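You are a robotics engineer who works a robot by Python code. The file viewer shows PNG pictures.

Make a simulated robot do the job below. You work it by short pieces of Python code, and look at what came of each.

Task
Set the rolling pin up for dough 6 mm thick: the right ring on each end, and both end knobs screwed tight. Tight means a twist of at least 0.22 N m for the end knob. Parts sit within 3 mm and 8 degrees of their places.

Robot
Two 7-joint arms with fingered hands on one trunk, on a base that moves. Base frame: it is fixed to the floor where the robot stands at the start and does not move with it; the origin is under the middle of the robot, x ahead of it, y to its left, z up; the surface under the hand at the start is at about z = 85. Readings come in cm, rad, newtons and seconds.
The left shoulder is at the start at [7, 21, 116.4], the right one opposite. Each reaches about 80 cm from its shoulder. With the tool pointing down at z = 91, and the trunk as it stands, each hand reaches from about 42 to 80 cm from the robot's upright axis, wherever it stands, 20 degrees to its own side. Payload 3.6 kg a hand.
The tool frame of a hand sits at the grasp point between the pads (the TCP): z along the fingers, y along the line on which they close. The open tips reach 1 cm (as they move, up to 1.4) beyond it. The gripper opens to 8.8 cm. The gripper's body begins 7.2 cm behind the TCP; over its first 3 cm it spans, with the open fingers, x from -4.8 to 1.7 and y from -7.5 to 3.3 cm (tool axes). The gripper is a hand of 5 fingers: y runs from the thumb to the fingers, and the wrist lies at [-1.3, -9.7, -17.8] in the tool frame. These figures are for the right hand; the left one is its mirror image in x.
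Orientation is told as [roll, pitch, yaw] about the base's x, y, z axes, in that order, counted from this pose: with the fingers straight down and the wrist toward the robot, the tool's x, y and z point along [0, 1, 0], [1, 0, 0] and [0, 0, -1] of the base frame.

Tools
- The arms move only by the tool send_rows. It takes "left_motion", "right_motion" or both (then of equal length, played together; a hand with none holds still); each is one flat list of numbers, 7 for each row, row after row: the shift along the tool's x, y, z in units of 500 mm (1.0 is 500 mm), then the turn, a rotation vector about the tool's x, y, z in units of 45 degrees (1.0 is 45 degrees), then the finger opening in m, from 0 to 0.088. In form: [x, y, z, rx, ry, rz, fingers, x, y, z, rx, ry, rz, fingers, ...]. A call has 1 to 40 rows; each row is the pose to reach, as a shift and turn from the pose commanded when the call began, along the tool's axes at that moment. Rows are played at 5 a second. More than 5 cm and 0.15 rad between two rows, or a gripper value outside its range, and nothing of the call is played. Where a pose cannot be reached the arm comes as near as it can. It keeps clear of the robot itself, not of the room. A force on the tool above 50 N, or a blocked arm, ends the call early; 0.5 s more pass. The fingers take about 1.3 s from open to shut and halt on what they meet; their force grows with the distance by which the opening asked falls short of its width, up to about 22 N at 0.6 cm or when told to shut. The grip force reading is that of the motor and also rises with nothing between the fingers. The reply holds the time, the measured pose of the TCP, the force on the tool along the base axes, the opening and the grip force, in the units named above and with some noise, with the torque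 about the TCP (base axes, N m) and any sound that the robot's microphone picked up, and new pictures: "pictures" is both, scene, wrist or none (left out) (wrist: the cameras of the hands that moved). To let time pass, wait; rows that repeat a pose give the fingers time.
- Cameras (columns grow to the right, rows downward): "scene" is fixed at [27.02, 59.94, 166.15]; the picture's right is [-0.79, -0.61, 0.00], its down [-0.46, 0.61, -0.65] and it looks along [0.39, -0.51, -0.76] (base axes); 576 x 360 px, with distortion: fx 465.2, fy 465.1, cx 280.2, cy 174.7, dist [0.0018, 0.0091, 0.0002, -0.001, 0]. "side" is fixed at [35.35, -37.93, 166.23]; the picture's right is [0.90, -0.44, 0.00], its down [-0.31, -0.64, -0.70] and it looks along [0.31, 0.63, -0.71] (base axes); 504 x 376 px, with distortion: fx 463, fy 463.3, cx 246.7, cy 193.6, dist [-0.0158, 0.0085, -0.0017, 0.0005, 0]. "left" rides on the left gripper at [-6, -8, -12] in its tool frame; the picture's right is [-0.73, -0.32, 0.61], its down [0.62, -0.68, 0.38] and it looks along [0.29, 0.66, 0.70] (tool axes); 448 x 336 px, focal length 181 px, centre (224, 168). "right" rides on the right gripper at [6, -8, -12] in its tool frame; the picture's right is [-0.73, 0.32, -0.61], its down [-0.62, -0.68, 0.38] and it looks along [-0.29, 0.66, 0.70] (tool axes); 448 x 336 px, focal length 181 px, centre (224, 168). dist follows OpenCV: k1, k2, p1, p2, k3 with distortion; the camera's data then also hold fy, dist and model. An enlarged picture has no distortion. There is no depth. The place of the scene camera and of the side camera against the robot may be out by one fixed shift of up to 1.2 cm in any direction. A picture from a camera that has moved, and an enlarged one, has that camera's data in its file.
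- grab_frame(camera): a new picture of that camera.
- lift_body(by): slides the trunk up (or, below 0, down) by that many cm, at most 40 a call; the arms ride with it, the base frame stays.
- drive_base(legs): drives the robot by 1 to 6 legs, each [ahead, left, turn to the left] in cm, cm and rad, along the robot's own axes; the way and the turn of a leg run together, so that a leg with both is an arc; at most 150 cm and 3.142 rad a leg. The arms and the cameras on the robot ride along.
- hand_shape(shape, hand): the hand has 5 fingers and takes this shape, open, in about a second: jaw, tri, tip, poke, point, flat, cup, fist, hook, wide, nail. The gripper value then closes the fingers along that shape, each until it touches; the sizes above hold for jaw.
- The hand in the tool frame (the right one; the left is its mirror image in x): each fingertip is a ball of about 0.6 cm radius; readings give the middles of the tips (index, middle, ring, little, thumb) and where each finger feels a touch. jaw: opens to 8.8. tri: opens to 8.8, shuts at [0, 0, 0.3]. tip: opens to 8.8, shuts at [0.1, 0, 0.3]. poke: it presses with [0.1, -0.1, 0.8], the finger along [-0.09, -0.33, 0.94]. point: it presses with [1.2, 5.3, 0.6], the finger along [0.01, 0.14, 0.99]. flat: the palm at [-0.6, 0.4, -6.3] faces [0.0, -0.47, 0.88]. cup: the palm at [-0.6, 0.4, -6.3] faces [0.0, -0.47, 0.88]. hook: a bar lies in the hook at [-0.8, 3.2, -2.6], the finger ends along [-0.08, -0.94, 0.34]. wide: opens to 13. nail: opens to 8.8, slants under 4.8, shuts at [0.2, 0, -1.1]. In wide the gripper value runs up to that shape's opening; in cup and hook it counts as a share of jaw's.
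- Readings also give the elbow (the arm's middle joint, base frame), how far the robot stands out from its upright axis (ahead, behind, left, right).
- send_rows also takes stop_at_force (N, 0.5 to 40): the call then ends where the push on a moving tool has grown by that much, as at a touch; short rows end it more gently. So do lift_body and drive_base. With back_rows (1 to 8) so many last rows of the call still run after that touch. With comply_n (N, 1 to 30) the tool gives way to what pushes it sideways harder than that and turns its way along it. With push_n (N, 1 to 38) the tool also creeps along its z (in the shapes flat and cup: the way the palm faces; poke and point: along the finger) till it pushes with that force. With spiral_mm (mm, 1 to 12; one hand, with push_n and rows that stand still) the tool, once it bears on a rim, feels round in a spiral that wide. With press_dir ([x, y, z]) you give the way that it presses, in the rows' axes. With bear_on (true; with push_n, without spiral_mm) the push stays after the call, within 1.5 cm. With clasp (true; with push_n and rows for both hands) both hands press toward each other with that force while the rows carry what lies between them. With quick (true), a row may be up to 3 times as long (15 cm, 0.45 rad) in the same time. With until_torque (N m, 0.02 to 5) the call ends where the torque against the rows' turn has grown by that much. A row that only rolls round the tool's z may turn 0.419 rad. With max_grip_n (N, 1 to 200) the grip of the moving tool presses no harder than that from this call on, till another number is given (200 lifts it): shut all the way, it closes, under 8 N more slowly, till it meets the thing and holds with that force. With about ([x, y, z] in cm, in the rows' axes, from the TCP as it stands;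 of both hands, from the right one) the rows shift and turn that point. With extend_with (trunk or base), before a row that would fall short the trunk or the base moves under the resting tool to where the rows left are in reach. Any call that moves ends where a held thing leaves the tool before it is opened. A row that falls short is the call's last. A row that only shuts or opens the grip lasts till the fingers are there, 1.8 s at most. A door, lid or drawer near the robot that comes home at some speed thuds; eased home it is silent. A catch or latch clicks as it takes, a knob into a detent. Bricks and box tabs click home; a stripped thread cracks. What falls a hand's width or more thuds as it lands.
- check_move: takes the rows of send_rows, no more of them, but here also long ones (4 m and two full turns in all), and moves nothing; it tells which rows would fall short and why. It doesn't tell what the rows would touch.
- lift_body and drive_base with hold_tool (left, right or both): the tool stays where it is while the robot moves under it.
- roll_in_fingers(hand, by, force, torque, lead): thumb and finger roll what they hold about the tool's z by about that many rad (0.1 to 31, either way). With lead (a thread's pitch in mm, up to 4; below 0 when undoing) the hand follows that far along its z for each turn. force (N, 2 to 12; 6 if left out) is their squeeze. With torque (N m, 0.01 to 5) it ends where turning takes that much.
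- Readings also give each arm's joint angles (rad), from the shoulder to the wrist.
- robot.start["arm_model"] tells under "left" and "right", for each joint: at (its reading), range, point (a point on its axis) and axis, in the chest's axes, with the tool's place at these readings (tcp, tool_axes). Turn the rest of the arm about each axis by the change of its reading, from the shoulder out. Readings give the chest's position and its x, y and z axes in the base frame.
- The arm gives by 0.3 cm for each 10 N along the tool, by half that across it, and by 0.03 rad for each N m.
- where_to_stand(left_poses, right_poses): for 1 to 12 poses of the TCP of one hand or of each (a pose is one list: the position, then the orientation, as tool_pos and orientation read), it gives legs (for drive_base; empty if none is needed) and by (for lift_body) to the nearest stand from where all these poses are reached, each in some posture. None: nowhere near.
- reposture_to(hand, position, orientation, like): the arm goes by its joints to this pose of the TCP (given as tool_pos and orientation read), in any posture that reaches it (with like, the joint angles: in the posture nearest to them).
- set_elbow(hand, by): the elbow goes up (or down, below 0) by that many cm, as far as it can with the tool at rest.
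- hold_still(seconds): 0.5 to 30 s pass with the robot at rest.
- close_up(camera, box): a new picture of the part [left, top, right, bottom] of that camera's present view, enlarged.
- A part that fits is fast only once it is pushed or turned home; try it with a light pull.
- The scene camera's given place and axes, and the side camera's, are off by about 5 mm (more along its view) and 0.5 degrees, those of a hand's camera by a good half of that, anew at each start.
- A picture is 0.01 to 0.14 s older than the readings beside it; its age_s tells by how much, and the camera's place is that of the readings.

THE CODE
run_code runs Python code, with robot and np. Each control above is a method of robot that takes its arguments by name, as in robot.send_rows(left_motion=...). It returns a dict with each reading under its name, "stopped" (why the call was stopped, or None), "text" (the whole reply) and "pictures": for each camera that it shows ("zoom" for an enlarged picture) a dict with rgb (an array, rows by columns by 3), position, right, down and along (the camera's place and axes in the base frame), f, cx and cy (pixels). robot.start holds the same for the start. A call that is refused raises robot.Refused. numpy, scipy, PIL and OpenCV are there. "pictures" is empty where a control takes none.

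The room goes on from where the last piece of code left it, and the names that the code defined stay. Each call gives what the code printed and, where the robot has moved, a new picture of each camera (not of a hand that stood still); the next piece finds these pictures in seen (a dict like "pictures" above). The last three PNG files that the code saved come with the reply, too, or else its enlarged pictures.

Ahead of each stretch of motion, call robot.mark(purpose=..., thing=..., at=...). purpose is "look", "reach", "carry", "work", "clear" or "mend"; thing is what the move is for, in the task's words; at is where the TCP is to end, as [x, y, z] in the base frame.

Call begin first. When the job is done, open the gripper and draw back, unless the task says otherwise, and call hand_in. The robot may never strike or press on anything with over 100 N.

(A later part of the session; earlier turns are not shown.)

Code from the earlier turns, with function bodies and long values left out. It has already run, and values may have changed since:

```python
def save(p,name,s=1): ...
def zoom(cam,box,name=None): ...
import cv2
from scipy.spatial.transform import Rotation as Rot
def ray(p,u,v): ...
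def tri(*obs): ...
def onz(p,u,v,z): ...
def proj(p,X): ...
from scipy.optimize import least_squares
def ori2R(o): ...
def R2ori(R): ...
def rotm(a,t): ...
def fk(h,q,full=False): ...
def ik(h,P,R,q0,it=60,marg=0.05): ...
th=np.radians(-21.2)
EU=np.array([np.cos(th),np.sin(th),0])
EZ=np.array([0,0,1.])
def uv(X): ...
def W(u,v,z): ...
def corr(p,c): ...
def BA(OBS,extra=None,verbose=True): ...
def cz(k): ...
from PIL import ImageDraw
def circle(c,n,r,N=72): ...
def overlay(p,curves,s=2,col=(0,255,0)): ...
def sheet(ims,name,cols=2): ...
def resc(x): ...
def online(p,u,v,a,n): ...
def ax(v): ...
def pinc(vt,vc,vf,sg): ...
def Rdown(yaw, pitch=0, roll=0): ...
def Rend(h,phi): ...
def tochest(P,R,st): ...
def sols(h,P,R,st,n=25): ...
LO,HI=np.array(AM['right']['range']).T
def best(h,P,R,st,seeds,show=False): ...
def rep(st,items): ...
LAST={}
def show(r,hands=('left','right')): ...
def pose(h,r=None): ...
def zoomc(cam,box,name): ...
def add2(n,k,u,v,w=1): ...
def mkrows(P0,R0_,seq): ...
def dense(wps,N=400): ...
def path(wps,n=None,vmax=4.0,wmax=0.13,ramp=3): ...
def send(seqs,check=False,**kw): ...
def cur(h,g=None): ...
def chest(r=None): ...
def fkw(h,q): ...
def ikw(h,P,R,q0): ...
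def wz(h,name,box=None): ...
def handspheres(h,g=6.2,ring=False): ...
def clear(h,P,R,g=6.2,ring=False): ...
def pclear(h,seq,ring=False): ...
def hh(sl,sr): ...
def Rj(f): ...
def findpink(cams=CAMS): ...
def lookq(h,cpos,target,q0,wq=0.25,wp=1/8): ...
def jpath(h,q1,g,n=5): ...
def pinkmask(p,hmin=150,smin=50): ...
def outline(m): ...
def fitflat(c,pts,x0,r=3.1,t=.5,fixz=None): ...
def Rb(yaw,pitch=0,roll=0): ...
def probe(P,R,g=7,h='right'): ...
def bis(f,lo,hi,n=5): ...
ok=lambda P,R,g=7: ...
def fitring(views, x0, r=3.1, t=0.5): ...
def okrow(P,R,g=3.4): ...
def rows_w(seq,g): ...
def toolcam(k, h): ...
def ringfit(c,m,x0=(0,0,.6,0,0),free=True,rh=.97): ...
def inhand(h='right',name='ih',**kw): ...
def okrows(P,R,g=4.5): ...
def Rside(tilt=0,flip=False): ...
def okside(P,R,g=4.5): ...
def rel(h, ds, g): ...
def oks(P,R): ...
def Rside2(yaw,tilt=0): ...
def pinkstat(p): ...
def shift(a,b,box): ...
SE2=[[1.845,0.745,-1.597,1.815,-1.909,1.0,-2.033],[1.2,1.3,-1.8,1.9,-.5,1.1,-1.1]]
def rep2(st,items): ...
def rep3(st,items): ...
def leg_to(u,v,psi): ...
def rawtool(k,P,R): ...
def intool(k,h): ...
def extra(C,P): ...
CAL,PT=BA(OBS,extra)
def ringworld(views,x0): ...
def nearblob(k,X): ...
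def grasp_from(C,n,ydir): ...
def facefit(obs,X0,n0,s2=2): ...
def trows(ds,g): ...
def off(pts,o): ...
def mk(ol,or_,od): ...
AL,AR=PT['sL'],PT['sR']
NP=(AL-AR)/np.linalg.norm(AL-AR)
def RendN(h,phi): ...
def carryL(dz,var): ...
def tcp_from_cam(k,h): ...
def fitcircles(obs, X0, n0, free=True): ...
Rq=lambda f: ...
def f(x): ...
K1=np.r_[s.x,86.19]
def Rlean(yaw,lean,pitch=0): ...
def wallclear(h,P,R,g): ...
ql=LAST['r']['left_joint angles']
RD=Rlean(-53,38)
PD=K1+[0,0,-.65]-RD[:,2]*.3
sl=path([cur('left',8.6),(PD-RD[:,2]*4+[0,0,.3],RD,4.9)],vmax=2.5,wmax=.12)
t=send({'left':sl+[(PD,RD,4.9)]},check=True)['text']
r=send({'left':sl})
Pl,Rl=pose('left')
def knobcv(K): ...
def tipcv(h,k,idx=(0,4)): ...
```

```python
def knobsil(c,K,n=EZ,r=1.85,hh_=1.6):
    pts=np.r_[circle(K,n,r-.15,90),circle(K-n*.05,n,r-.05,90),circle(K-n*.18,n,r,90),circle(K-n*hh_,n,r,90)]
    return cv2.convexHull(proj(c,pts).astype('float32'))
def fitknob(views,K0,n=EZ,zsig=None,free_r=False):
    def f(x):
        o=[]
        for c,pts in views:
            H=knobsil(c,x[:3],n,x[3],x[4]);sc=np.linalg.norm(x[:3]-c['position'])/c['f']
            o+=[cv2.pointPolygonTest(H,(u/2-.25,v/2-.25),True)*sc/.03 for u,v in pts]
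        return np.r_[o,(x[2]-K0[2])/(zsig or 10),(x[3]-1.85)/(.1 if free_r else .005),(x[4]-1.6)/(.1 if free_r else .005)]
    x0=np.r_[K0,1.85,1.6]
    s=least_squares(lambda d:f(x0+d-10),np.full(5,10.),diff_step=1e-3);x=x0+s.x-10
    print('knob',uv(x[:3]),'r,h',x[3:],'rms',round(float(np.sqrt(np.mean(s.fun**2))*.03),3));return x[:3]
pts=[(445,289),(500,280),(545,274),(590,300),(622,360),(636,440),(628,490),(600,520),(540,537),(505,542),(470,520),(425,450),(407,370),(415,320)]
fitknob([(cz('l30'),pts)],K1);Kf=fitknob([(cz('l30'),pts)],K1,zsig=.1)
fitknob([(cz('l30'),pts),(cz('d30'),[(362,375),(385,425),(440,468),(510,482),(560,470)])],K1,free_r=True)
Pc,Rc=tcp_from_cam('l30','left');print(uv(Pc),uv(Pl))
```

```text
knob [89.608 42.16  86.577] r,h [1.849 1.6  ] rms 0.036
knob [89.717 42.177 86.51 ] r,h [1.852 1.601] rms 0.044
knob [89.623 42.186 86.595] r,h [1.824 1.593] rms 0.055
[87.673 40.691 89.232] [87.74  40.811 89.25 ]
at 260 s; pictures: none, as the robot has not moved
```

```python
print(LAST['r']['text'])
print(PT)
for c in ['scene','side','left']:
    r=robot.grab_frame(camera=c)
    from PIL import Image
    Image.fromarray(r['pictures'][c]['rgb']).resize((r['pictures'][c]['rgb'].shape[1]*2,r['pictures'][c]['rgb'].shape[0]*2),Image.LANCZOS).save(f'now_{c}.png')
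```

```text
time_s: 259.8
left_tool_pos: [96.56, 6.32, 89.25]
left_orientation: [0.665, 0.004, -1.299]
left_contact_force: [0.2, 1.3, -0.2]
left_wrist_torque: [-0.01, 0.01, -0.01]
left_opening: 4.88
left_grip_force: 0.1
left_shape: tip
left_fingertips: [[-0.03, 3.04, 0.32], [0.72, -0.29, -3.85], [2.05, -0.64, -4.65], [3.09, -0.74, -5.17], [0.01, -3.17, 0.25]]
left_joint angles: [1.604, 0.88, -1.997, 1.189, -2.347, 0.754, -2.684]
left_elbow: [77.12, 39.75, 114.26]
right_tool_pos: [42.21, 0.15, 95.12]
right_orientation: [0.756, 1.567, -1.945]
right_contact_force: [0.3, 0.4, 0.0]
right_wrist_torque: [-0.02, -0.01, 0.01]
right_opening: 1.23
right_grip_force: 0.1
right_shape: tri
right_fingertips: [[0.68, 1.25, 0.38], [-0.7, 1.28, 0.43], [-2.08, -0.61, -4.73], [-2.99, -0.66, -5.26], [0.01, -1.4, 0.28]]
right_joint angles: [-1.168, 2.47, 0.67, 1.751, 0.051, 0.572, -1.831]
right_elbow: [3.78, 3.54, 122.43]
left joints allow a turn about the tool's z of: [0.175, -1.571]
trunk travel left (down, up): [-68.2, 25.8]
robot x, y, heading: [26.58, 48.02, -1.142]
stands out: [71.6, 26.7, 50.1, 46.5]
chest position: [26.19, 47.62, 114.65]
chest axes: [[0.4182, -0.9084, -0.0033], [0.9084, 0.4182, -0.0005], [0.0019, -0.0028, 1.0]]
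{'bf': array([77.993, 29.089, 87.085]), 'bn': array([70.513, 32.056, 87.082]), 'c1': array([61.855, 22.324, 85.294]), 'c2': array([77.733, 16.091, 85.29 ]), 'c3': array([86.726, 38.951, 85.292]), 'gf': array([80.864, 36.386, 87.087]), 'gn': array([73.412, 39.364, 87.086]), 'k1': array([89.345,  8.298, 86.194]), 'k2': array([88.571, -9.632, 86.185]), 'rf': array([75.203, 21.762, 87.068]), 'rn': array([67.648, 24.724, 87.084]), 'sL': array([61.783, 45.66 , 89.09 ]), 'sR': array([49.504, 14.601, 89.095])}
at 260 s; pictures: now_scene.png, now_side.png, now_left.png
```

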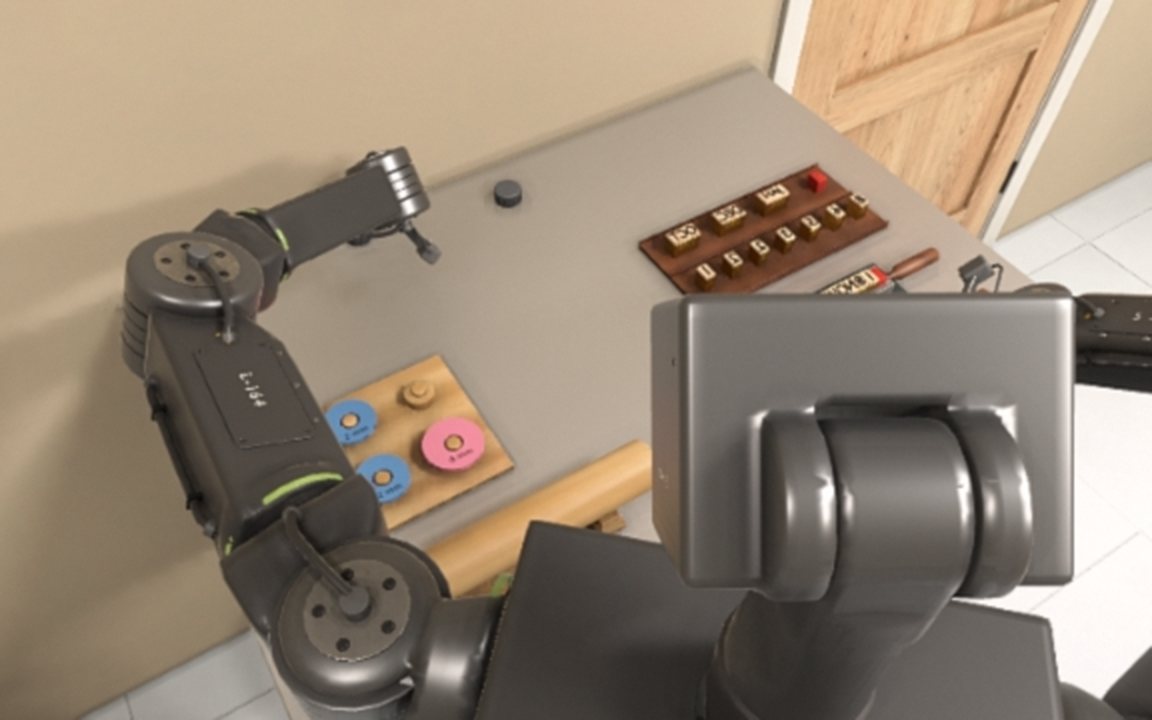

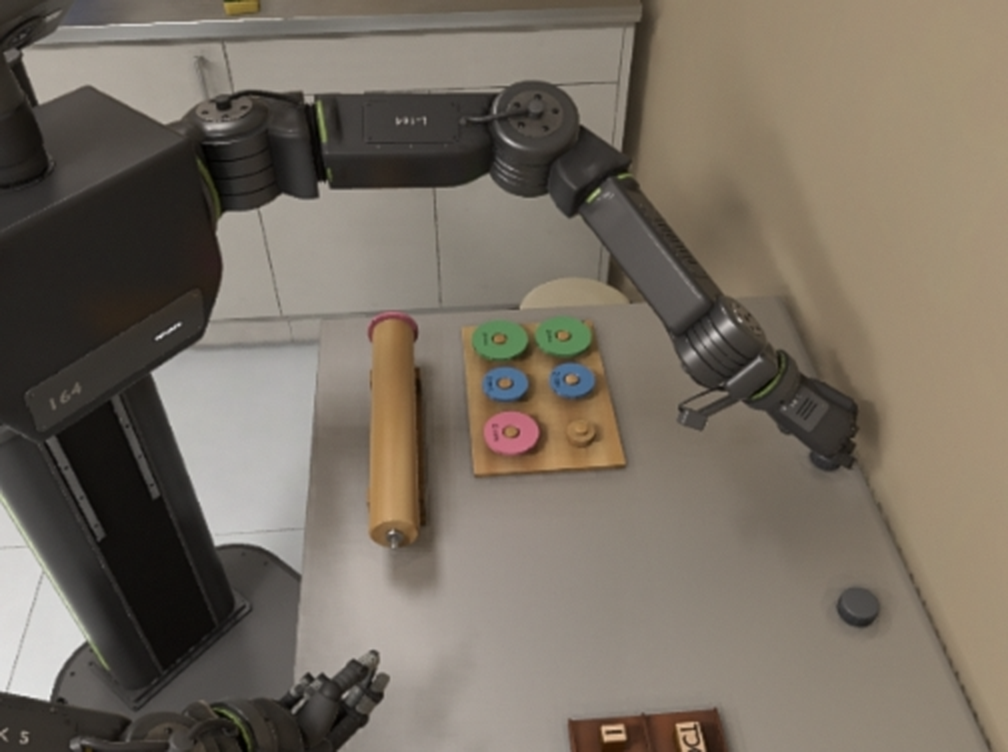

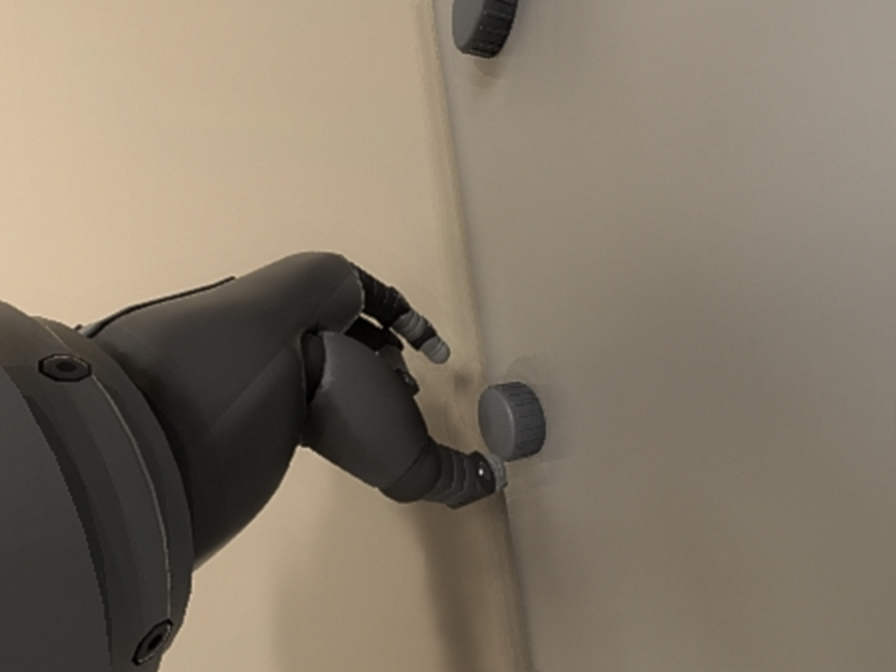

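```python
print(np.round(RD,3)); print(uv(Kf),Kf, uv(K1))
```

```text
[[ 0.758  0.272  0.592]
 [ 0.215 -0.962  0.168]
 [ 0.616  0.    -0.788]]
[89.717 42.177 86.51 ] [98.898  6.879 86.51 ] [89.928 42.638 86.19 ]
at 260 s; pictures: none, as the robot has not moved
```

```python
Kt=W(89.66,42.17,86.5)
PD=Kt+[0,0,-.68]-RD[:,2]*.3
print(uv(PD),wallclear('left',PD,RD,4.9))
P0,R0_=pose('left')
seq=path([(P0,R0_,4.9),(PD,RD,4.9)],vmax=1.2)
print(len(seq));print(send({'left':seq},check=True)['text'])
robot.mark(purpose='reach',thing='end knob',at=[float(x) for x in PD])
r=send({'left':seq},stop_at_force=3)
wz('left','k1in',[183,150,283,265])
im=overlay(cz('k1in'),knobcv(Kt)+tipcv('left','k1in'));im.save('k1in_o.png')
```

```text
[89.512 42.059 86.056] (1.0, 0.4)
6
every row is in reach
left fingertips at the last pose, as now bent (base frame): [[99.7, 4.0, 85.9], [96.8, 6.7, 89.6], [97.4, 7.1, 91.0], [97.7, 7.3, 92.1], [97.9, 10.0, 85.9]]
t 261.9 stopped None base [26.58, 48.02, -1.142] chest z 114.65
left uvz [89.52 41.95 86.15] F [-0.1  0.1  0.3] Tq [ 0.02  0.02 -0.03] open 4.88 grip 0.0 q [1.522, 0.843, -1.998, 1.054, -2.354, 0.651, -2.676] elbow [ 57.  64. 112.]
   left joints allow a turn about the tool's z of [0.175, -1.396]
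at 262 s; pictures: scene, left, side, k1in_o.png
```

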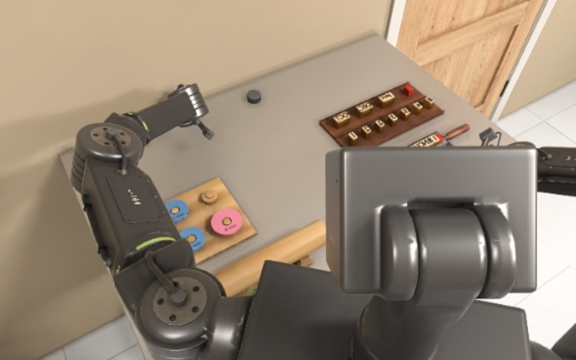

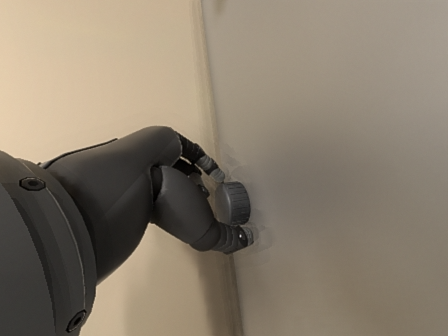

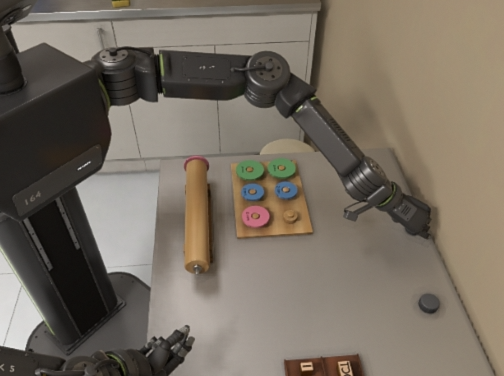

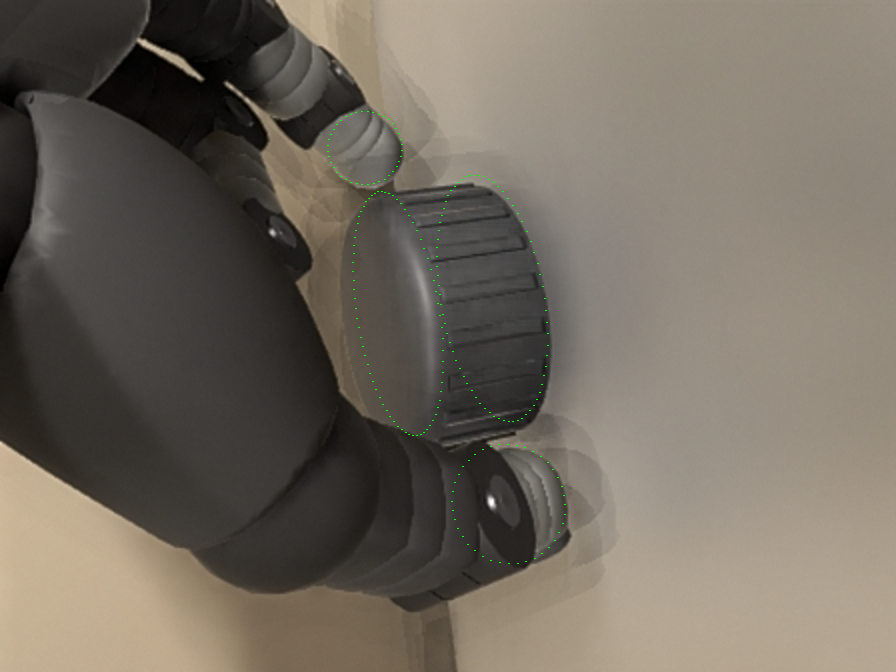

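```python
r=robot.send_rows(left_motion=trows([[0,0,0]]*3,2.6),max_grip_n=5);show(r,['left']);print(r['left_fingertips'])
wz('left','k1c',[183,150,283,265])
im=overlay(cz('k1c'),knobcv(Kt)+tipcv('left','k1c'));im.save('k1c_o.png')
print(SE2)
```

```text
t 263.5 stopped None base [26.58, 48.02, -1.142] chest z 114.65
left uvz [89.52 41.95 86.15] F [-0.6  0.8  1.1] Tq [-0.01 -0.   -0.01] open 3.13 grip 4.3 q [1.522, 0.843, -1.998, 1.054, -2.354, 0.651, -2.676] elbow [ 57.  64. 112.]
   left_mean force [-0.12, 0.11, 0.4]
   left_touch [[-0.03, 1.68, 0.3], None, None, None, [0.12, -1.76, 0.21]]
   right_mean force [-0.05, 0.15, -0.06]
   left joints allow a turn about the tool's z of [0.175, -1.396]
[[0.04, 2.13, 0.32], [0.69, -0.3, -4.49], [2.11, -0.59, -5.03], [3.08, -0.54, -5.59], [0.02, -2.31, 0.34]]
[[1.845, 0.745, -1.597, 1.815, -1.909, 1.0, -2.033], [1.2, 1.3, -1.8, 1.9, -0.5, 1.1, -1.1]]
at 264 s; pictures: scene, left, side, k1c_o.png
```

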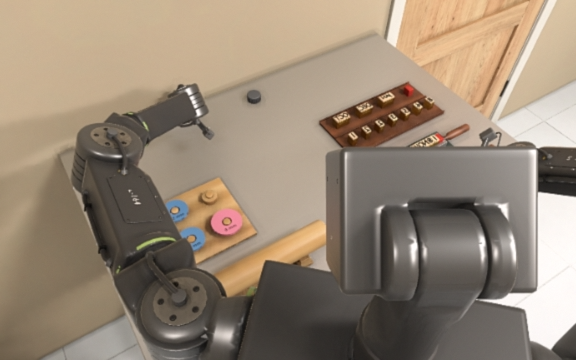

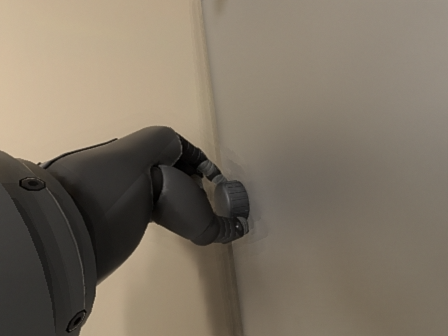

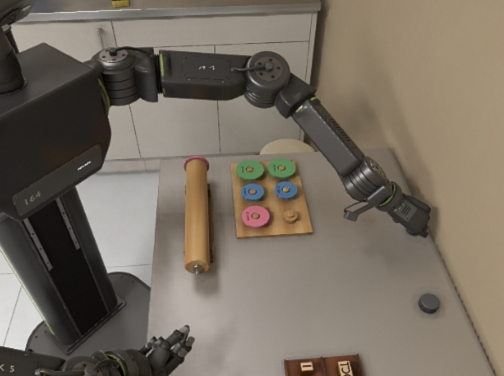

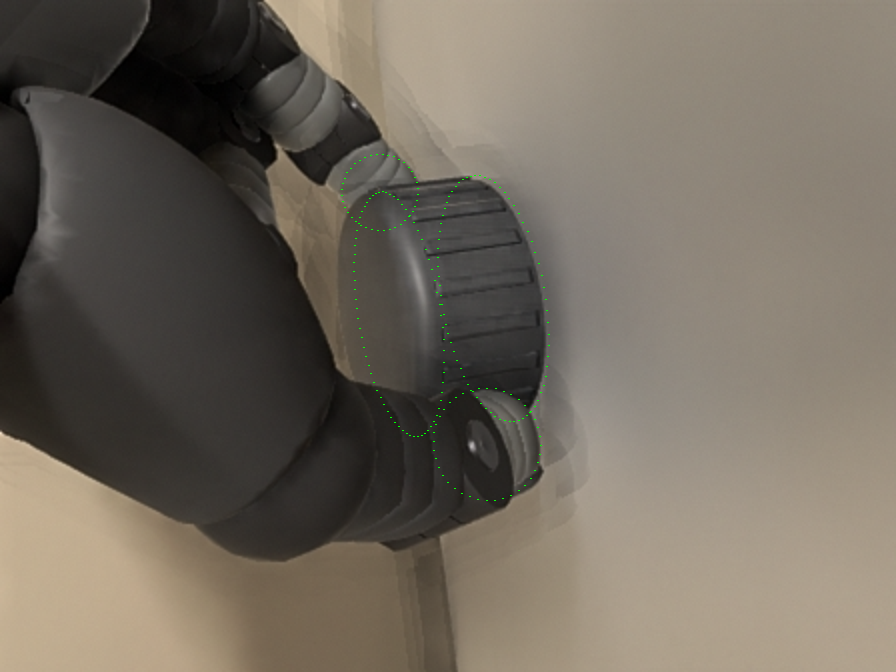

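```python
ALk=AL-NP*0.18
SL=SE2+[[1.522,0.843,-1.998,1.054,-2.354,0.651,-2.676],[1.0,0.8,-1.5,2.0,-1.0,1.0,-1.0]]
SR=[[1.95,0.1,-2.15,2.1,-1.8,1.0,-1.4],[1.845,0.745,-1.597,1.815,-1.909,1.0,-2.033],[1.2,1.3,-1.8,1.9,-0.5,1.1,-1.1]]
print(LO,HI)
for st in [(7.4,54.4,-44,114.65),(7.2,54.2,-33,114.65),(6.7,53.9,-21,114.65)]:
    print(st)
    for phi in (90,70,55,35,15):
        print('  L',phi,best('left',ALk+NP*.6,RendN('left',phi),st,SL))
    for v in (47,):
      for yaw,pit in ((0,15),(0,25),(0,0)):
        print('  R',v,yaw,pit,best('right',W(41,v,89.3),Rdown(yaw,pit),st,SR))
    for u,v in ((79,42),(75,41),(73,39)):
        for yaw in (-28,-50):
            print('  K',u,v,yaw,best('left',W(u,v,86),Rdown(yaw),st,SL))
```

```text
[-1.152 -0.401 -2.566  0.035 -2.862 -1.414 -3.002] [2.967 2.566 2.566 2.513 2.862 1.414 3.002]
(7.4, 54.4, -44, 114.65)
  L 90 None
  L 70 (np.float64(0.2), array([ 0.49,  1.93, -1.79,  2.04,  0.  ,  1.21, -1.56]), array([  2.,  51., 122.]))
  L 55 (np.float64(0.37), array([ 0.44,  2.01, -1.76,  2.13,  0.02,  1.05, -1.8 ]), array([  2.,  50., 124.]))
  L 35 (np.float64(0.27), array([ 0.43,  2.09, -1.8 ,  2.24,  0.12,  0.83, -2.18]), array([  1.,  49., 126.]))
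  L 15 (np.float64(0.18), array([ 0.72,  2.21, -2.03,  2.33,  0.05,  0.63, -2.43]), array([ -5.,  47., 126.]))
  R 47 0 15 (np.float64(0.19), array([ 1.77, -0.21, -1.88,  1.85, -1.88,  1.09, -1.72]), array([ 36., -12., 120.]))
  R 47 0 25 (np.float64(0.14), array([ 1.79, -0.26, -1.89,  1.7 , -1.6 ,  1.1 , -1.93]), array([ 35., -10., 120.]))
  R 47 0 0 (np.float64(0.23), array([ 1.74, -0.17, -1.92,  2.04,  0.85, -1.15,  1.71]), array([ 36., -13., 119.]))
  K 79 42 -28 (np.float64(0.64), array([ 1.54,  1.07, -1.88,  1.45, -2.09,  0.77, -2.18]), array([ 24.,  47., 113.]))
  K 79 42 -50 (np.float64(0.11), array([ 1.66,  1.07, -2.08,  1.35, -1.58,  0.53, -2.9 ]), array([ 24.,  47., 115.]))
  K 75 41 -28 (np.float64(0.57), array([ 1.57,  1.1 , -1.92,  1.62, -2.21,  0.84, -2.01]), array([ 23.,  47., 114.]))
  K 75 41 -50 (np.float64(0.37), array([ 1.64,  1.12, -2.01,  1.54, -1.85,  0.59, -2.63]), array([ 22.,  48., 115.]))
  K 73 39 -28 (np.float64(0.53), array([ 1.58,  1.05, -1.94,  1.66, -2.24,  0.89, -1.92]), array([ 24.,  46., 114.]))
  K 73 39 -50 (np.float64(0.48), array([ 1.55,  1.11, -1.89,  1.6 , -1.97,  0.66, -2.52]), array([ 23.,  47., 113.]))
(7.2, 54.2, -33, 114.65)
  L 90 (np.float64(0.03), array([ 0.5 ,  1.69, -1.54,  1.92, -0.06,  1.38, -1.03]), array([  6.,  52., 115.]))
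  L 70 (np.float64(0.24), array([ 0.07,  1.82, -1.17,  2.03, -0.04,  1.17, -1.37]), array([  7.,  51., 120.]))
  L 55 (np.float64(0.39), array([ 0.29,  1.88, -1.36,  2.13, -0.11,  1.01, -1.53]), array([  5.,  51., 121.]))
  L 35 (np.float64(0.27), array([ 0.63,  1.97, -1.65,  2.25, -0.24,  0.79, -1.7 ]), array([  1.,  50., 122.]))
  L 15 (np.float64(0.16), array([ 0.77,  2.05, -1.81,  2.35, -0.27,  0.56, -2.  ]), array([ -2.,  49., 123.]))
  R 47 0 15 (np.float64(0.33), array([ 1.86, -0.07, -1.97,  1.98, -1.89,  1.05, -1.54]), array([ 36., -16., 122.]))
  R 47 0 25 (np.float64(0.3), array([ 1.87, -0.1 , -1.97,  1.84, -1.6 ,  1.03, -1.77]), array([ 36., -15., 123.]))
  R 47 0 0 (np.float64(0.31), array([ 1.91, -0.09, -2.05,  2.15, -2.28,  1.11, -1.17]), array([ 36., -16., 123.]))
  K 79 42 -28 (np.float64(0.66), array([ 1.51,  0.74, -1.85,  1.23, -1.99,  0.76, -2.3 ]), array([ 31.,  40., 113.]))
  K 79 42 -50 None
  K 75 41 -28 (np.float64(0.61), array([ 1.56,  0.77, -1.92,  1.42, -2.11,  0.81, -2.09]), array([ 31.,  40., 114.]))
  K 75 41 -50 (np.float64(0.26), array([ 1.63,  0.78, -2.04,  1.34, -1.68,  0.55, -2.74]), array([ 30.,  41., 115.]))
  K 73 39 -28 (np.float64(0.59), array([ 1.6 ,  0.73, -1.97,  1.47, -2.14,  0.83, -1.98]), array([ 31.,  39., 114.]))
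  K 73 39 -50 (np.float64(0.41), array([ 1.63,  0.76, -2.03,  1.4 , -1.8 ,  0.58, -2.59]), array([ 31.,  40., 115.]))
(6.7, 53.9, -21, 114.65)
  L 90 (np.float64(0.02), array([ 1.09,  1.46, -1.91,  1.84, -0.17,  1.39, -0.77]), array([ 12.,  51., 111.]))
  L 70 (np.float64(0.19), array([ 1.13,  1.55, -1.88,  1.96, -0.34,  1.23, -0.93]), array([  9.,  52., 112.]))
  L 55 (np.float64(0.39), array([-0.45,  1.74, -0.38,  2.06, -0.26,  1.02, -1.24]), array([ 11.,  51., 117.]))
  L 35 (np.float64(0.33), array([ 0.62,  1.72, -1.37,  2.19, -0.51,  0.84, -1.31]), array([  6.,  52., 117.]))
  L 15 (np.float64(0.21), array([ 1.01,  1.81, -1.75,  2.3 , -0.68,  0.63, -1.47]), array([  3.,  51., 117.]))
  R 47 0 15 (np.float64(0.39), array([ 1.97,  0.07, -2.09,  2.12, -1.9 ,  1.  , -1.35]), array([ 36., -21., 125.]))
  R 47 0 25 (np.float64(0.45), array([ 1.96,  0.06, -2.09,  1.99, -1.62,  0.97, -1.6 ]), array([ 36., -20., 125.]))
  R 47 0 0 (np.float64(0.24), array([ 2.05, -0.02, -2.19,  2.28, -2.28,  1.08, -0.92]), array([ 35., -18., 127.]))
  K 79 42 -28 (np.float64(0.46), array([ 1.51,  0.33, -1.92,  0.86, -1.73,  0.69, -2.54]), array([ 37.,  28., 112.]))
  K 79 42 -50 None
  K 75 41 -28 (np.float64(0.65), array([ 1.54,  0.4 , -1.91,  1.13, -1.95,  0.75, -2.27]), array([ 36.,  31., 113.]))
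  K 75 41 -50 None
  K 73 39 -28 (np.float64(0.64), array([ 1.55,  0.38, -1.93,  1.18, -2.  ,  0.78, -2.17]), array([ 36.,  30., 113.]))
  K 73 39 -50 (np.float64(0.14), array([ 1.54,  0.41, -1.93,  1.1 , -1.59,  0.6 , -2.86]), array([ 36.,  31., 113.]))
at 264 s; pictures: none, as the robot has not moved
```

```python
P0,R0_=pose('left')
RS=Rlean(-30,38)
tipc=P0+R0_[:,2]*.3
Kset=W(77.5,41,tipc[2]+.45)
PS=Kset-RS[:,2]*.3
seq=path([(P0,R0_,2.6),(P0-EU*1.2+[0,0,.9],R0_,2.6),(PS+EU*1.2+[0,0,.5],RS,2.6),(PS,RS,2.6)],vmax=2.4,wmax=.1)
print(len(seq),[wallclear('left',P,R,3.3) for P,R,g in seq]);pclear('left',seq)
c=send({'left':seq},check=True);print(c['text'])
if 'every row is in reach' in c['text']:
    robot.mark(purpose='carry',thing='end knob',at=[float(x) for x in PS-[0,0,.45]])
    r=send({'left':seq})
    r=robot.send_rows(left_motion=rel('left',[[0,0,-.2*i] for i in range(1,5)],2.6),stop_at_force=1.5);show(r,['left'])
    wz('left','k1s',[183,150,283,265])
    P,R=pose('left');Ks=P+R@(R0_.T@(Kt-P0))
    im=overlay(cz('k1s'),knobcv(Ks)+tipcv('left','k1s'));im.save('k1s_o.png')
```

```text
9 [(1.9, 0.9), (2.9, 1.4), (4.8, 1.4), (6.4, 1.4), (7.9, 1.5), (9.6, 1.5), (11.6, 1.5), (12.8, 1.2), (13.2, 1.0)]
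left table [0.3 0.9 0.9 0.9 0.9 0.9 0.9 0.7 0.4]
left board [6.  5.6 4.9 5.3 6.2 7.3 7.5 6.5 6.1]
left pin [27.3 26.3 24.4 23.  21.8 20.5 18.9 17.7 17.2]
left stamps [25.1 25.  23.8 22.2 20.7 19.1 18.1 18.  17.9]
every row is in reach
left fingertips at the last pose, as now bent (base frame): [[88.4, 8.7, 86.3], [85.1, 9.1, 90.6], [85.5, 9.8, 91.9], [85.8, 10.1, 92.9], [85.7, 12.2, 86.3]]
t 265.8 stopped None base [26.58, 48.02, -1.142] chest z 114.86
left uvz [77.38 41.   86.65] F [ 0.2 -0.3 -0.1] Tq [ 0.    0.   -0.02] open 3.12 grip 5.2 q [1.607, 0.815, -2.058, 1.503, -2.443, 1.302, -2.105] elbow [ 57.  63. 115.]
   left_touch [[0.17, 1.79, 0.38], None, None, None, [0.08, -1.76, 0.32]]
   left joints allow a turn about the tool's z of [0.698, -0.524]
t 267.3 stopped stopped in row 4 (left hand): the force on the tool changed by as much as was asked; the commanded pose now lies on the row's line, as far along as the tool got base [26.58, 48.02, -1.142] chest z 114.86
left uvz [77.32 40.96 86.08] F [-0.4 -0.1 -0.1] Tq [-0.03 -0.01 -0.01] open 3.02 grip 5.0 q [1.595, 0.808, -2.059, 1.491, -2.447, 1.293, -2.1] elbow [ 57.  63. 114.]
   left_touch [[0.18, 1.79, 0.4], None, None, None, [0.11, -1.77, 0.26]]
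   left joints allow a turn about the tool's z of [0.698, -0.524]
   stopped in row 4 (left hand) the force on the tool changed by as much as was asked; the commanded pose now lies on the row's line, as far along as the tool got
at 267 s; pictures: scene, left, side, k1s_o.png
```

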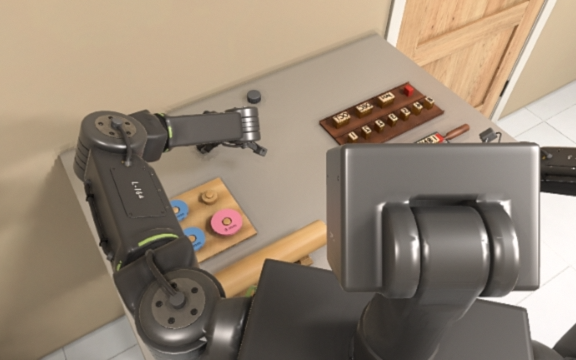

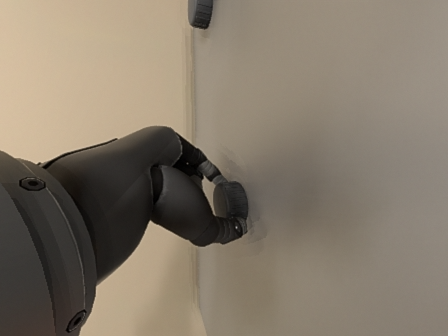

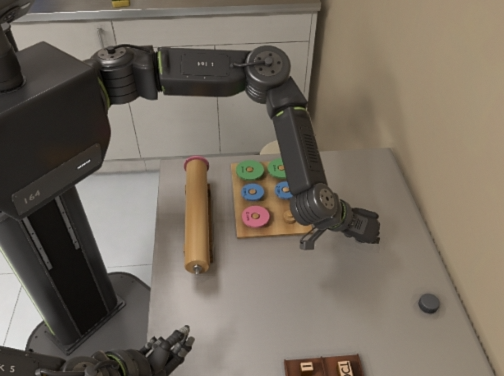

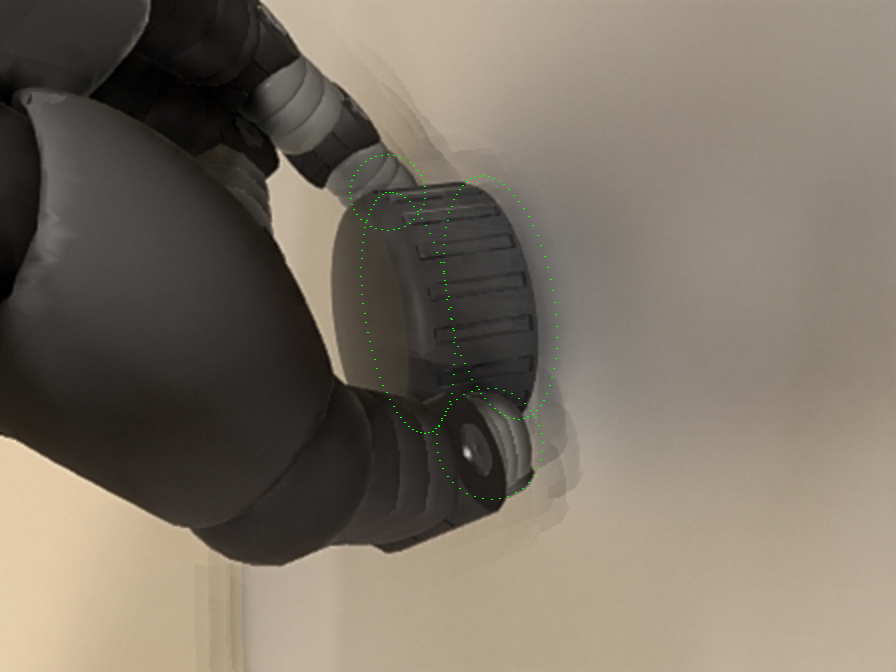

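```python
P0,R0_=pose('left')
Kc=P0+R0_[:,2]*.3   # point between the tips
RU=Rdown(-30)
PU=Kc+[0,0,3.4]
seq=[(P0,R0_,4.2),(P0,R0_,5.2)]+path([(P0,R0_,5.2),(P0-R0_[:,2]*1.2,R0_,5.6),(PU,RU,7.5)],vmax=2,wmax=.13)
print(len(seq));pclear('left',seq)
c=send({'left':seq},check=True);print(c['text'])
if 'every row is in reach' in c['text']:
    robot.mark(purpose='reach',thing='end knob',at=[float(x) for x in Kc+[0,0,.3]])
    r=send({'left':seq})
    r=robot.hand_shape(shape='tri',hand='left');show(r,['left']);print(r['left_fingertips'])
    wz('left','k1u',[183,150,283,265])
    Ktop=Kc+[0,0,.7]
    im=overlay(cz('k1u'),knobcv(Ktop)+tipcv('left','k1u',(0,1,4)));im.save('k1u_o.png')
```

```text
11
left table [-0.1 -0.1  0.2  1.1  2.1  2.6  2.9  3.2  3.3  3.3  3.3]
left board [5.7 5.6 5.6 5.6 5.9 6.2 6.2 6.1 6.2 6.2 6.2]
left pin [17.1 17.1 17.  16.9 17.9 19.  20.1 21.3 22.4 23.1 23.4]
left stamps [18.  18.  17.9 17.7 19.  20.5 22.1 23.8 25.3 25.7 25.9]
every row is in reach
left fingertips at the last pose, as now bent (base frame): [[88.4, 8.7, 88.9], [87.5, 11.0, 93.9], [88.4, 12.1, 94.5], [89.2, 12.7, 95.0], [85.8, 12.2, 88.9]]
t 271.0 stopped None base [26.58, 48.02, -1.142] chest z 114.91
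left uvz [77.43 41.18 89.26] F [ 0.3  0.4 -0.2] Tq [0.02 0.01 0.02] open 7.55 grip 0.1 q [1.627, 1.124, -1.89, 1.555, -2.077, 0.84, -2.206] elbow [ 56.  72. 115.]
   left joints allow a turn about the tool's z of [0.349, -1.571]
t 271.9 stopped None base [26.58, 48.02, -1.142] chest z 114.91
left uvz [77.44 41.19 89.25] F [ 0.5 -0.5  0.4] Tq [-0.01  0.01 -0.01] open 8.53 grip 0.0 q [1.627, 1.124, -1.892, 1.555, -2.077, 0.84, -2.206] elbow [ 56.  72. 115.]
[[-0.71, 4.91, 0.16], [0.83, 4.47, 0.39], [2.09, -0.67, -4.73], [3.07, -0.77, -5.19], [0.0, -4.99, 0.06]]
at 272 s; pictures: scene, left, side, k1u_o.png
```

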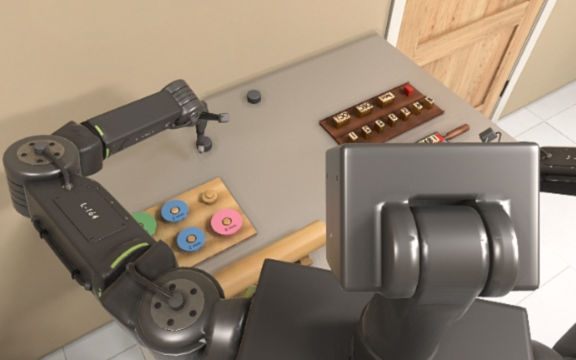

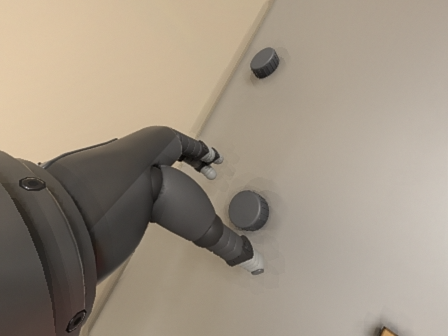

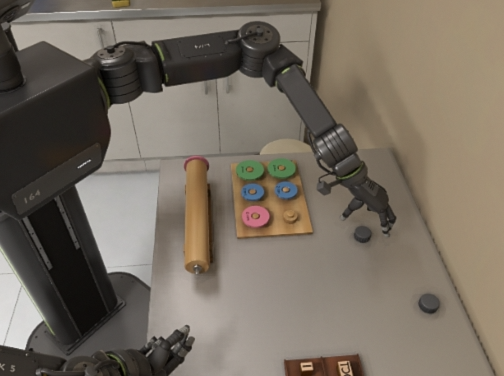

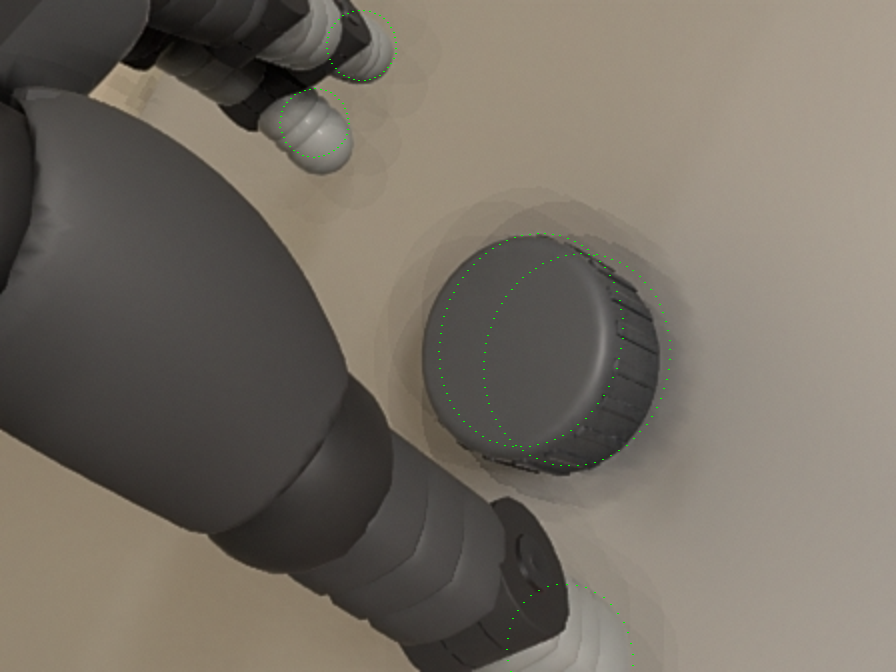

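```python
def darkpts(k,Kg,n=EZ,thr=None,step=6):
    c=cz(k);im=c['rgb'].astype(float);g=im.mean(2)
    H=knobsil(c,Kg,n);m0=np.zeros(g.shape,'uint8');cv2.fillConvexPoly(m0,H.astype('int32'),1)
    ys,xs=np.nonzero(m0);R_=np.sqrt(m0.sum()/np.pi);cx,cy=xs.mean(),ys.mean()
    from scipy.ndimage import map_coordinates,gaussian_filter
    gs=gaussian_filter(g,1.0);pts=[]
    for a in np.radians(np.arange(0,360,step)):
        rr=np.arange(R_*.6,R_*1.5,.25);pr=map_coordinates(gs,[cy+rr*np.sin(a),cx+rr*np.cos(a)],order=1,mode='nearest')
        d=np.gradient(pr);i=np.argmax(d);pts.append(((cx+rr[i]*np.cos(a)+.25)*2,(cy+rr[i]*np.sin(a)+.25)*2))
    return np.array(pts)
wz('left','ku',[215,180,285,240])
pp=proj(corr(seen['side'],CAL['side']),Ktop[None])[0];print(pp);zoomc('side',[int(pp[0])-20,int(pp[1])-15,int(pp[0])+20,int(pp[1])+17],'kus')
pp=proj(corr(seen['scene'],CAL['scene']),Ktop[None])[0];print(pp);zoomc('scene',[int(pp[0])-22,int(pp[1])-16,int(pp[0])+22,int(pp[1])+18],'kuc')
views=[(cz(k),darkpts(k,Ktop)) for k in ('ku','kus')]
Ka=fitknob(views[:1],W(77.4,41.2,86.35),zsig=.1,free_r=True)
Kb=fitknob(views,W(77.4,41.2,86.35),zsig=.3,free_r=True)
ims=[]
for k,(c,p) in zip(('ku','kus'),views):
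    im=overlay(c,knobcv(Kb));d=ImageDraw.Draw(im)
    for x,y in p:d.ellipse([x-2,y-2,x+2,y+2],outline=(255,0,0))
    ims.append(im)
ims.append(overlay(cz('kuc'),knobcv(Kb)))
sheet(ims,'ku_sheet.png')
```

```text
[362.667 232.175]
[205.215 140.373]
knob [77.693 41.344 86.378] r,h [1.876 1.597] rms 0.023
knob [77.612 41.329 86.48 ] r,h [1.849 1.642] rms 0.024
at 272 s; pictures: none, as the robot has not moved
```

View /workdir/runs/start0/ku_sheet.png

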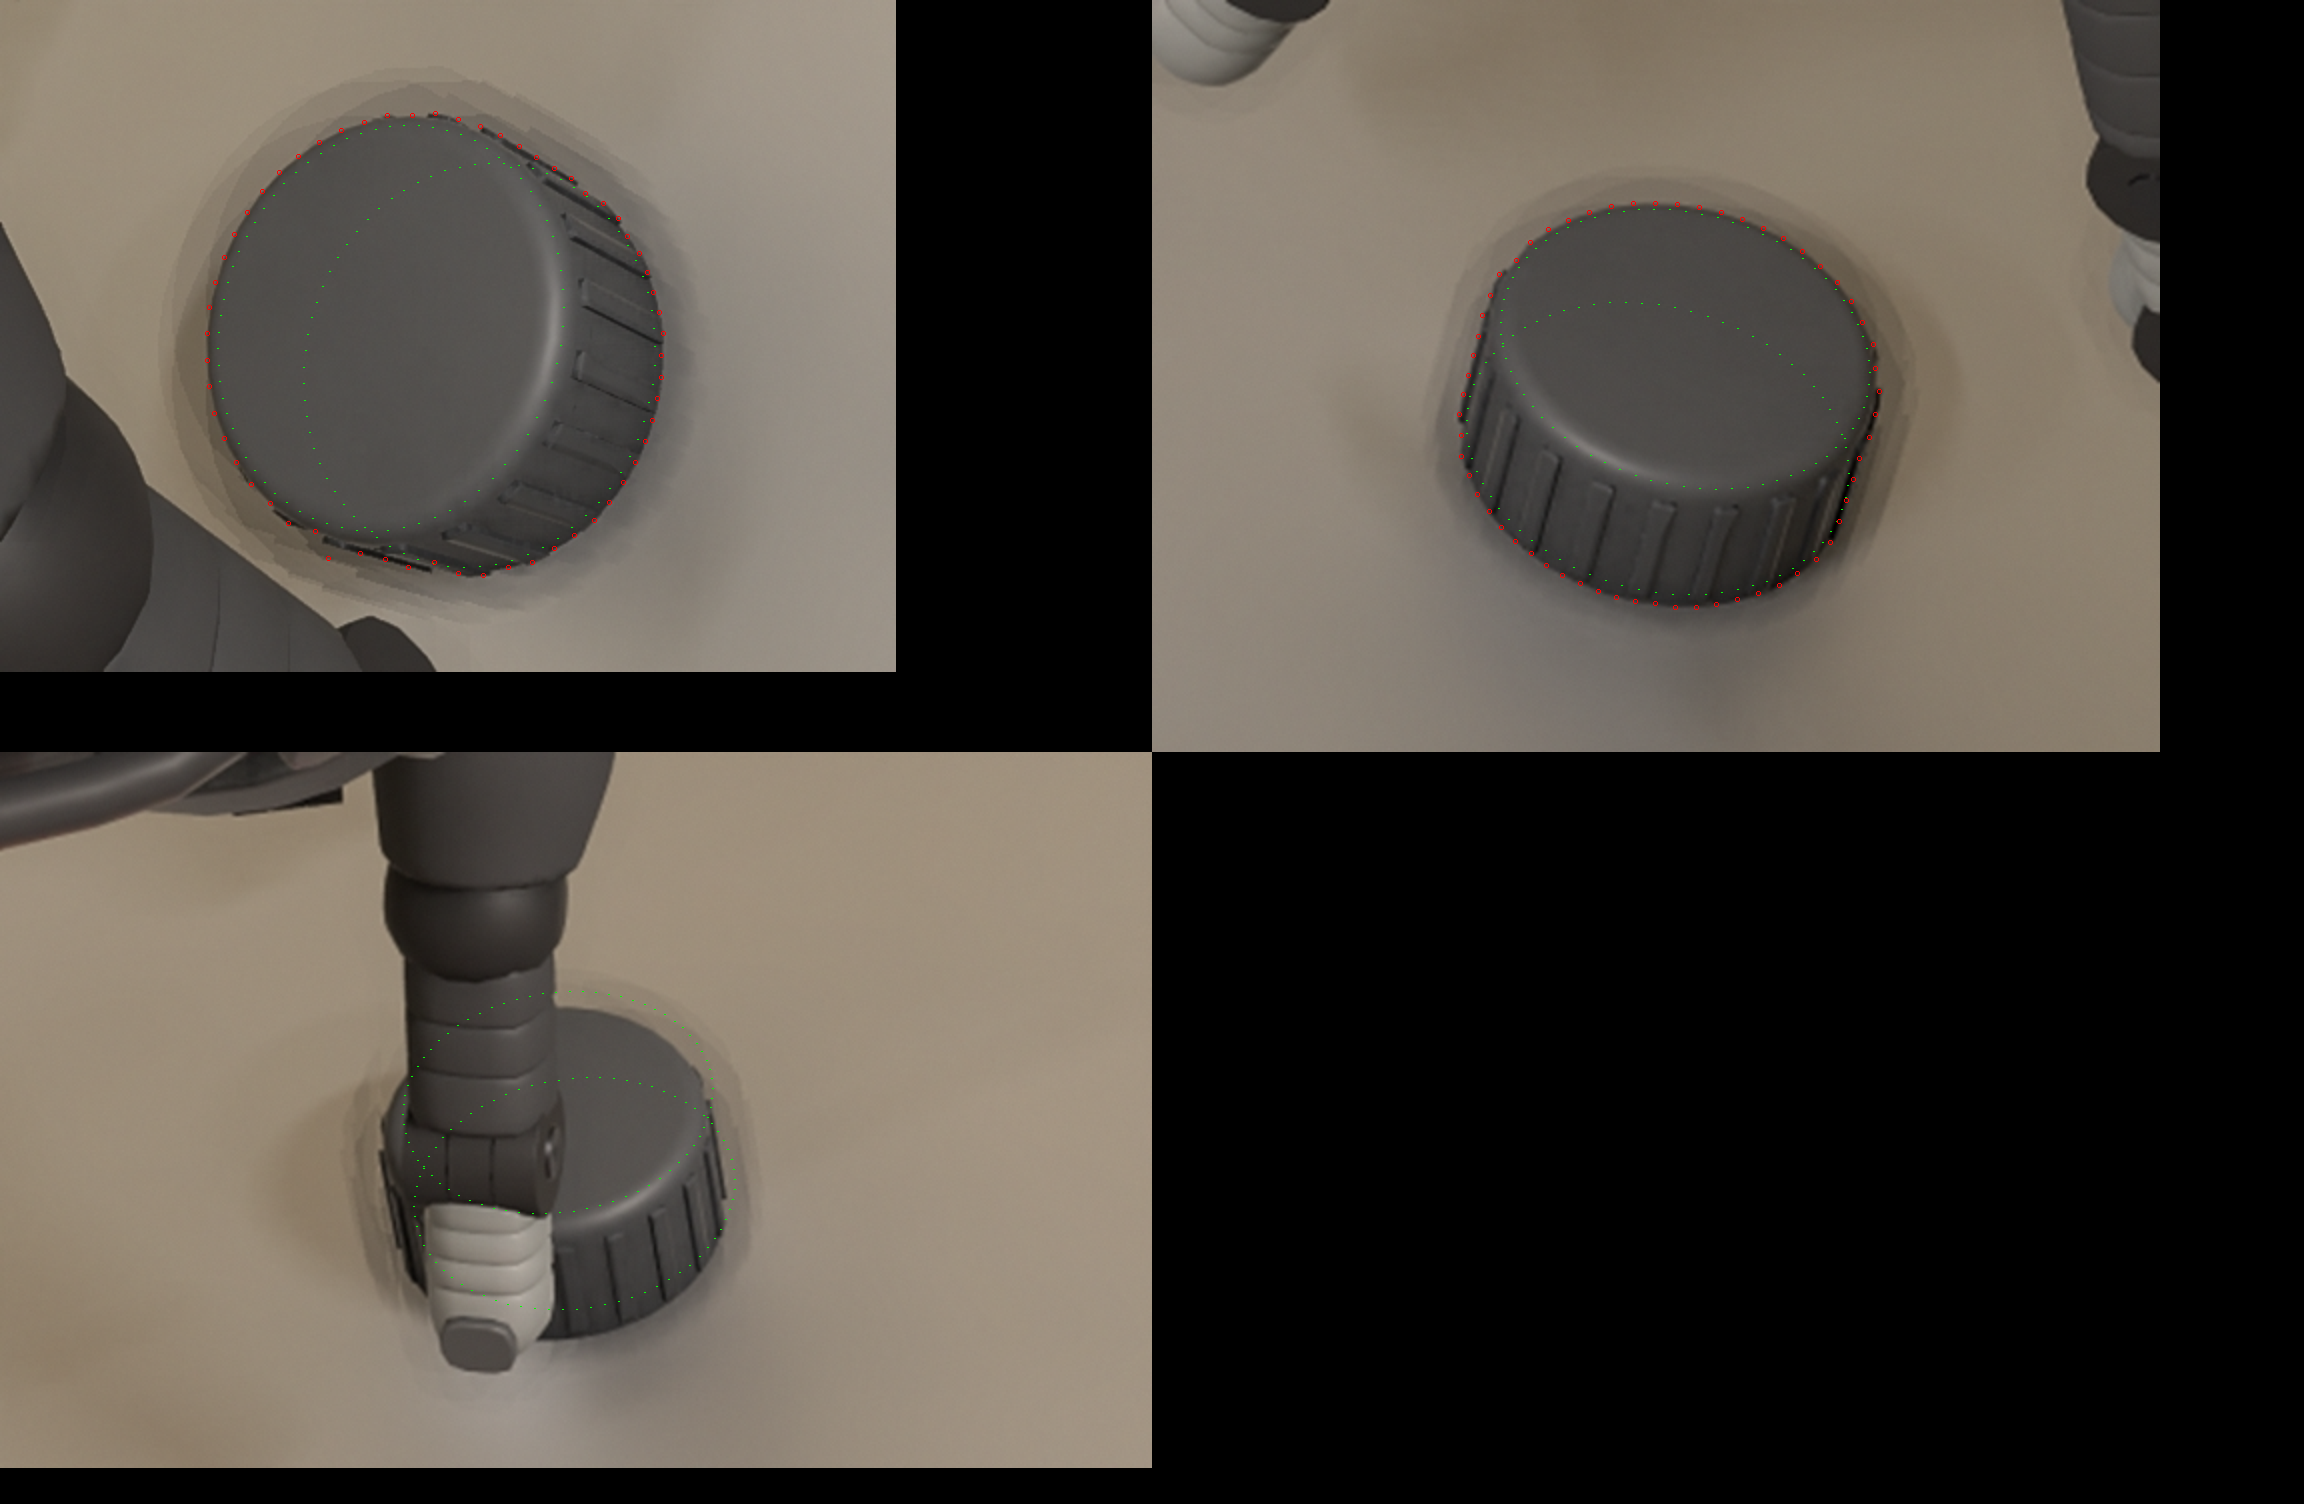

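```python
r=robot.grab_frame(camera='left');
P0,R0_=pose('left')
PG=W(77.62,41.33,86.15)
seq=path([(P0,R0_,8.0),(PG+[0,0,1.4],RU,5.4),(PG,RU,5.0)],vmax=1.0)
print(len(seq))
r=send({'left':seq},stop_at_force=2.5)
wz('left','kg',[195,160,275,245])
im=overlay(cz('kg'),knobcv(Kb)+tipcv('left','kg',(0,1,4)));im.save('kg_o.png');print(r['left_fingertips'])
```

```text
6
t 273.8 stopped None base [26.58, 48.02, -1.142] chest z 114.91
left uvz [77.75 41.3  86.1 ] F [ 0.4 -0.3 -1.1] Tq [ 0.02 -0.    0.  ] open 5.04 grip 0.0 q [1.559, 1.103, -1.899, 1.513, -2.11, 0.766, -2.175] elbow [ 56.  72. 114.]
   left joints allow a turn about the tool's z of [0.349, -1.571]
[[-0.62, 3.1, 0.33], [0.84, 3.16, 0.31], [2.09, -0.67, -4.73], [3.07, -0.77, -5.19], [-0.05, -3.2, 0.38]]
at 274 s; pictures: scene, left, side, kg_o.png
```

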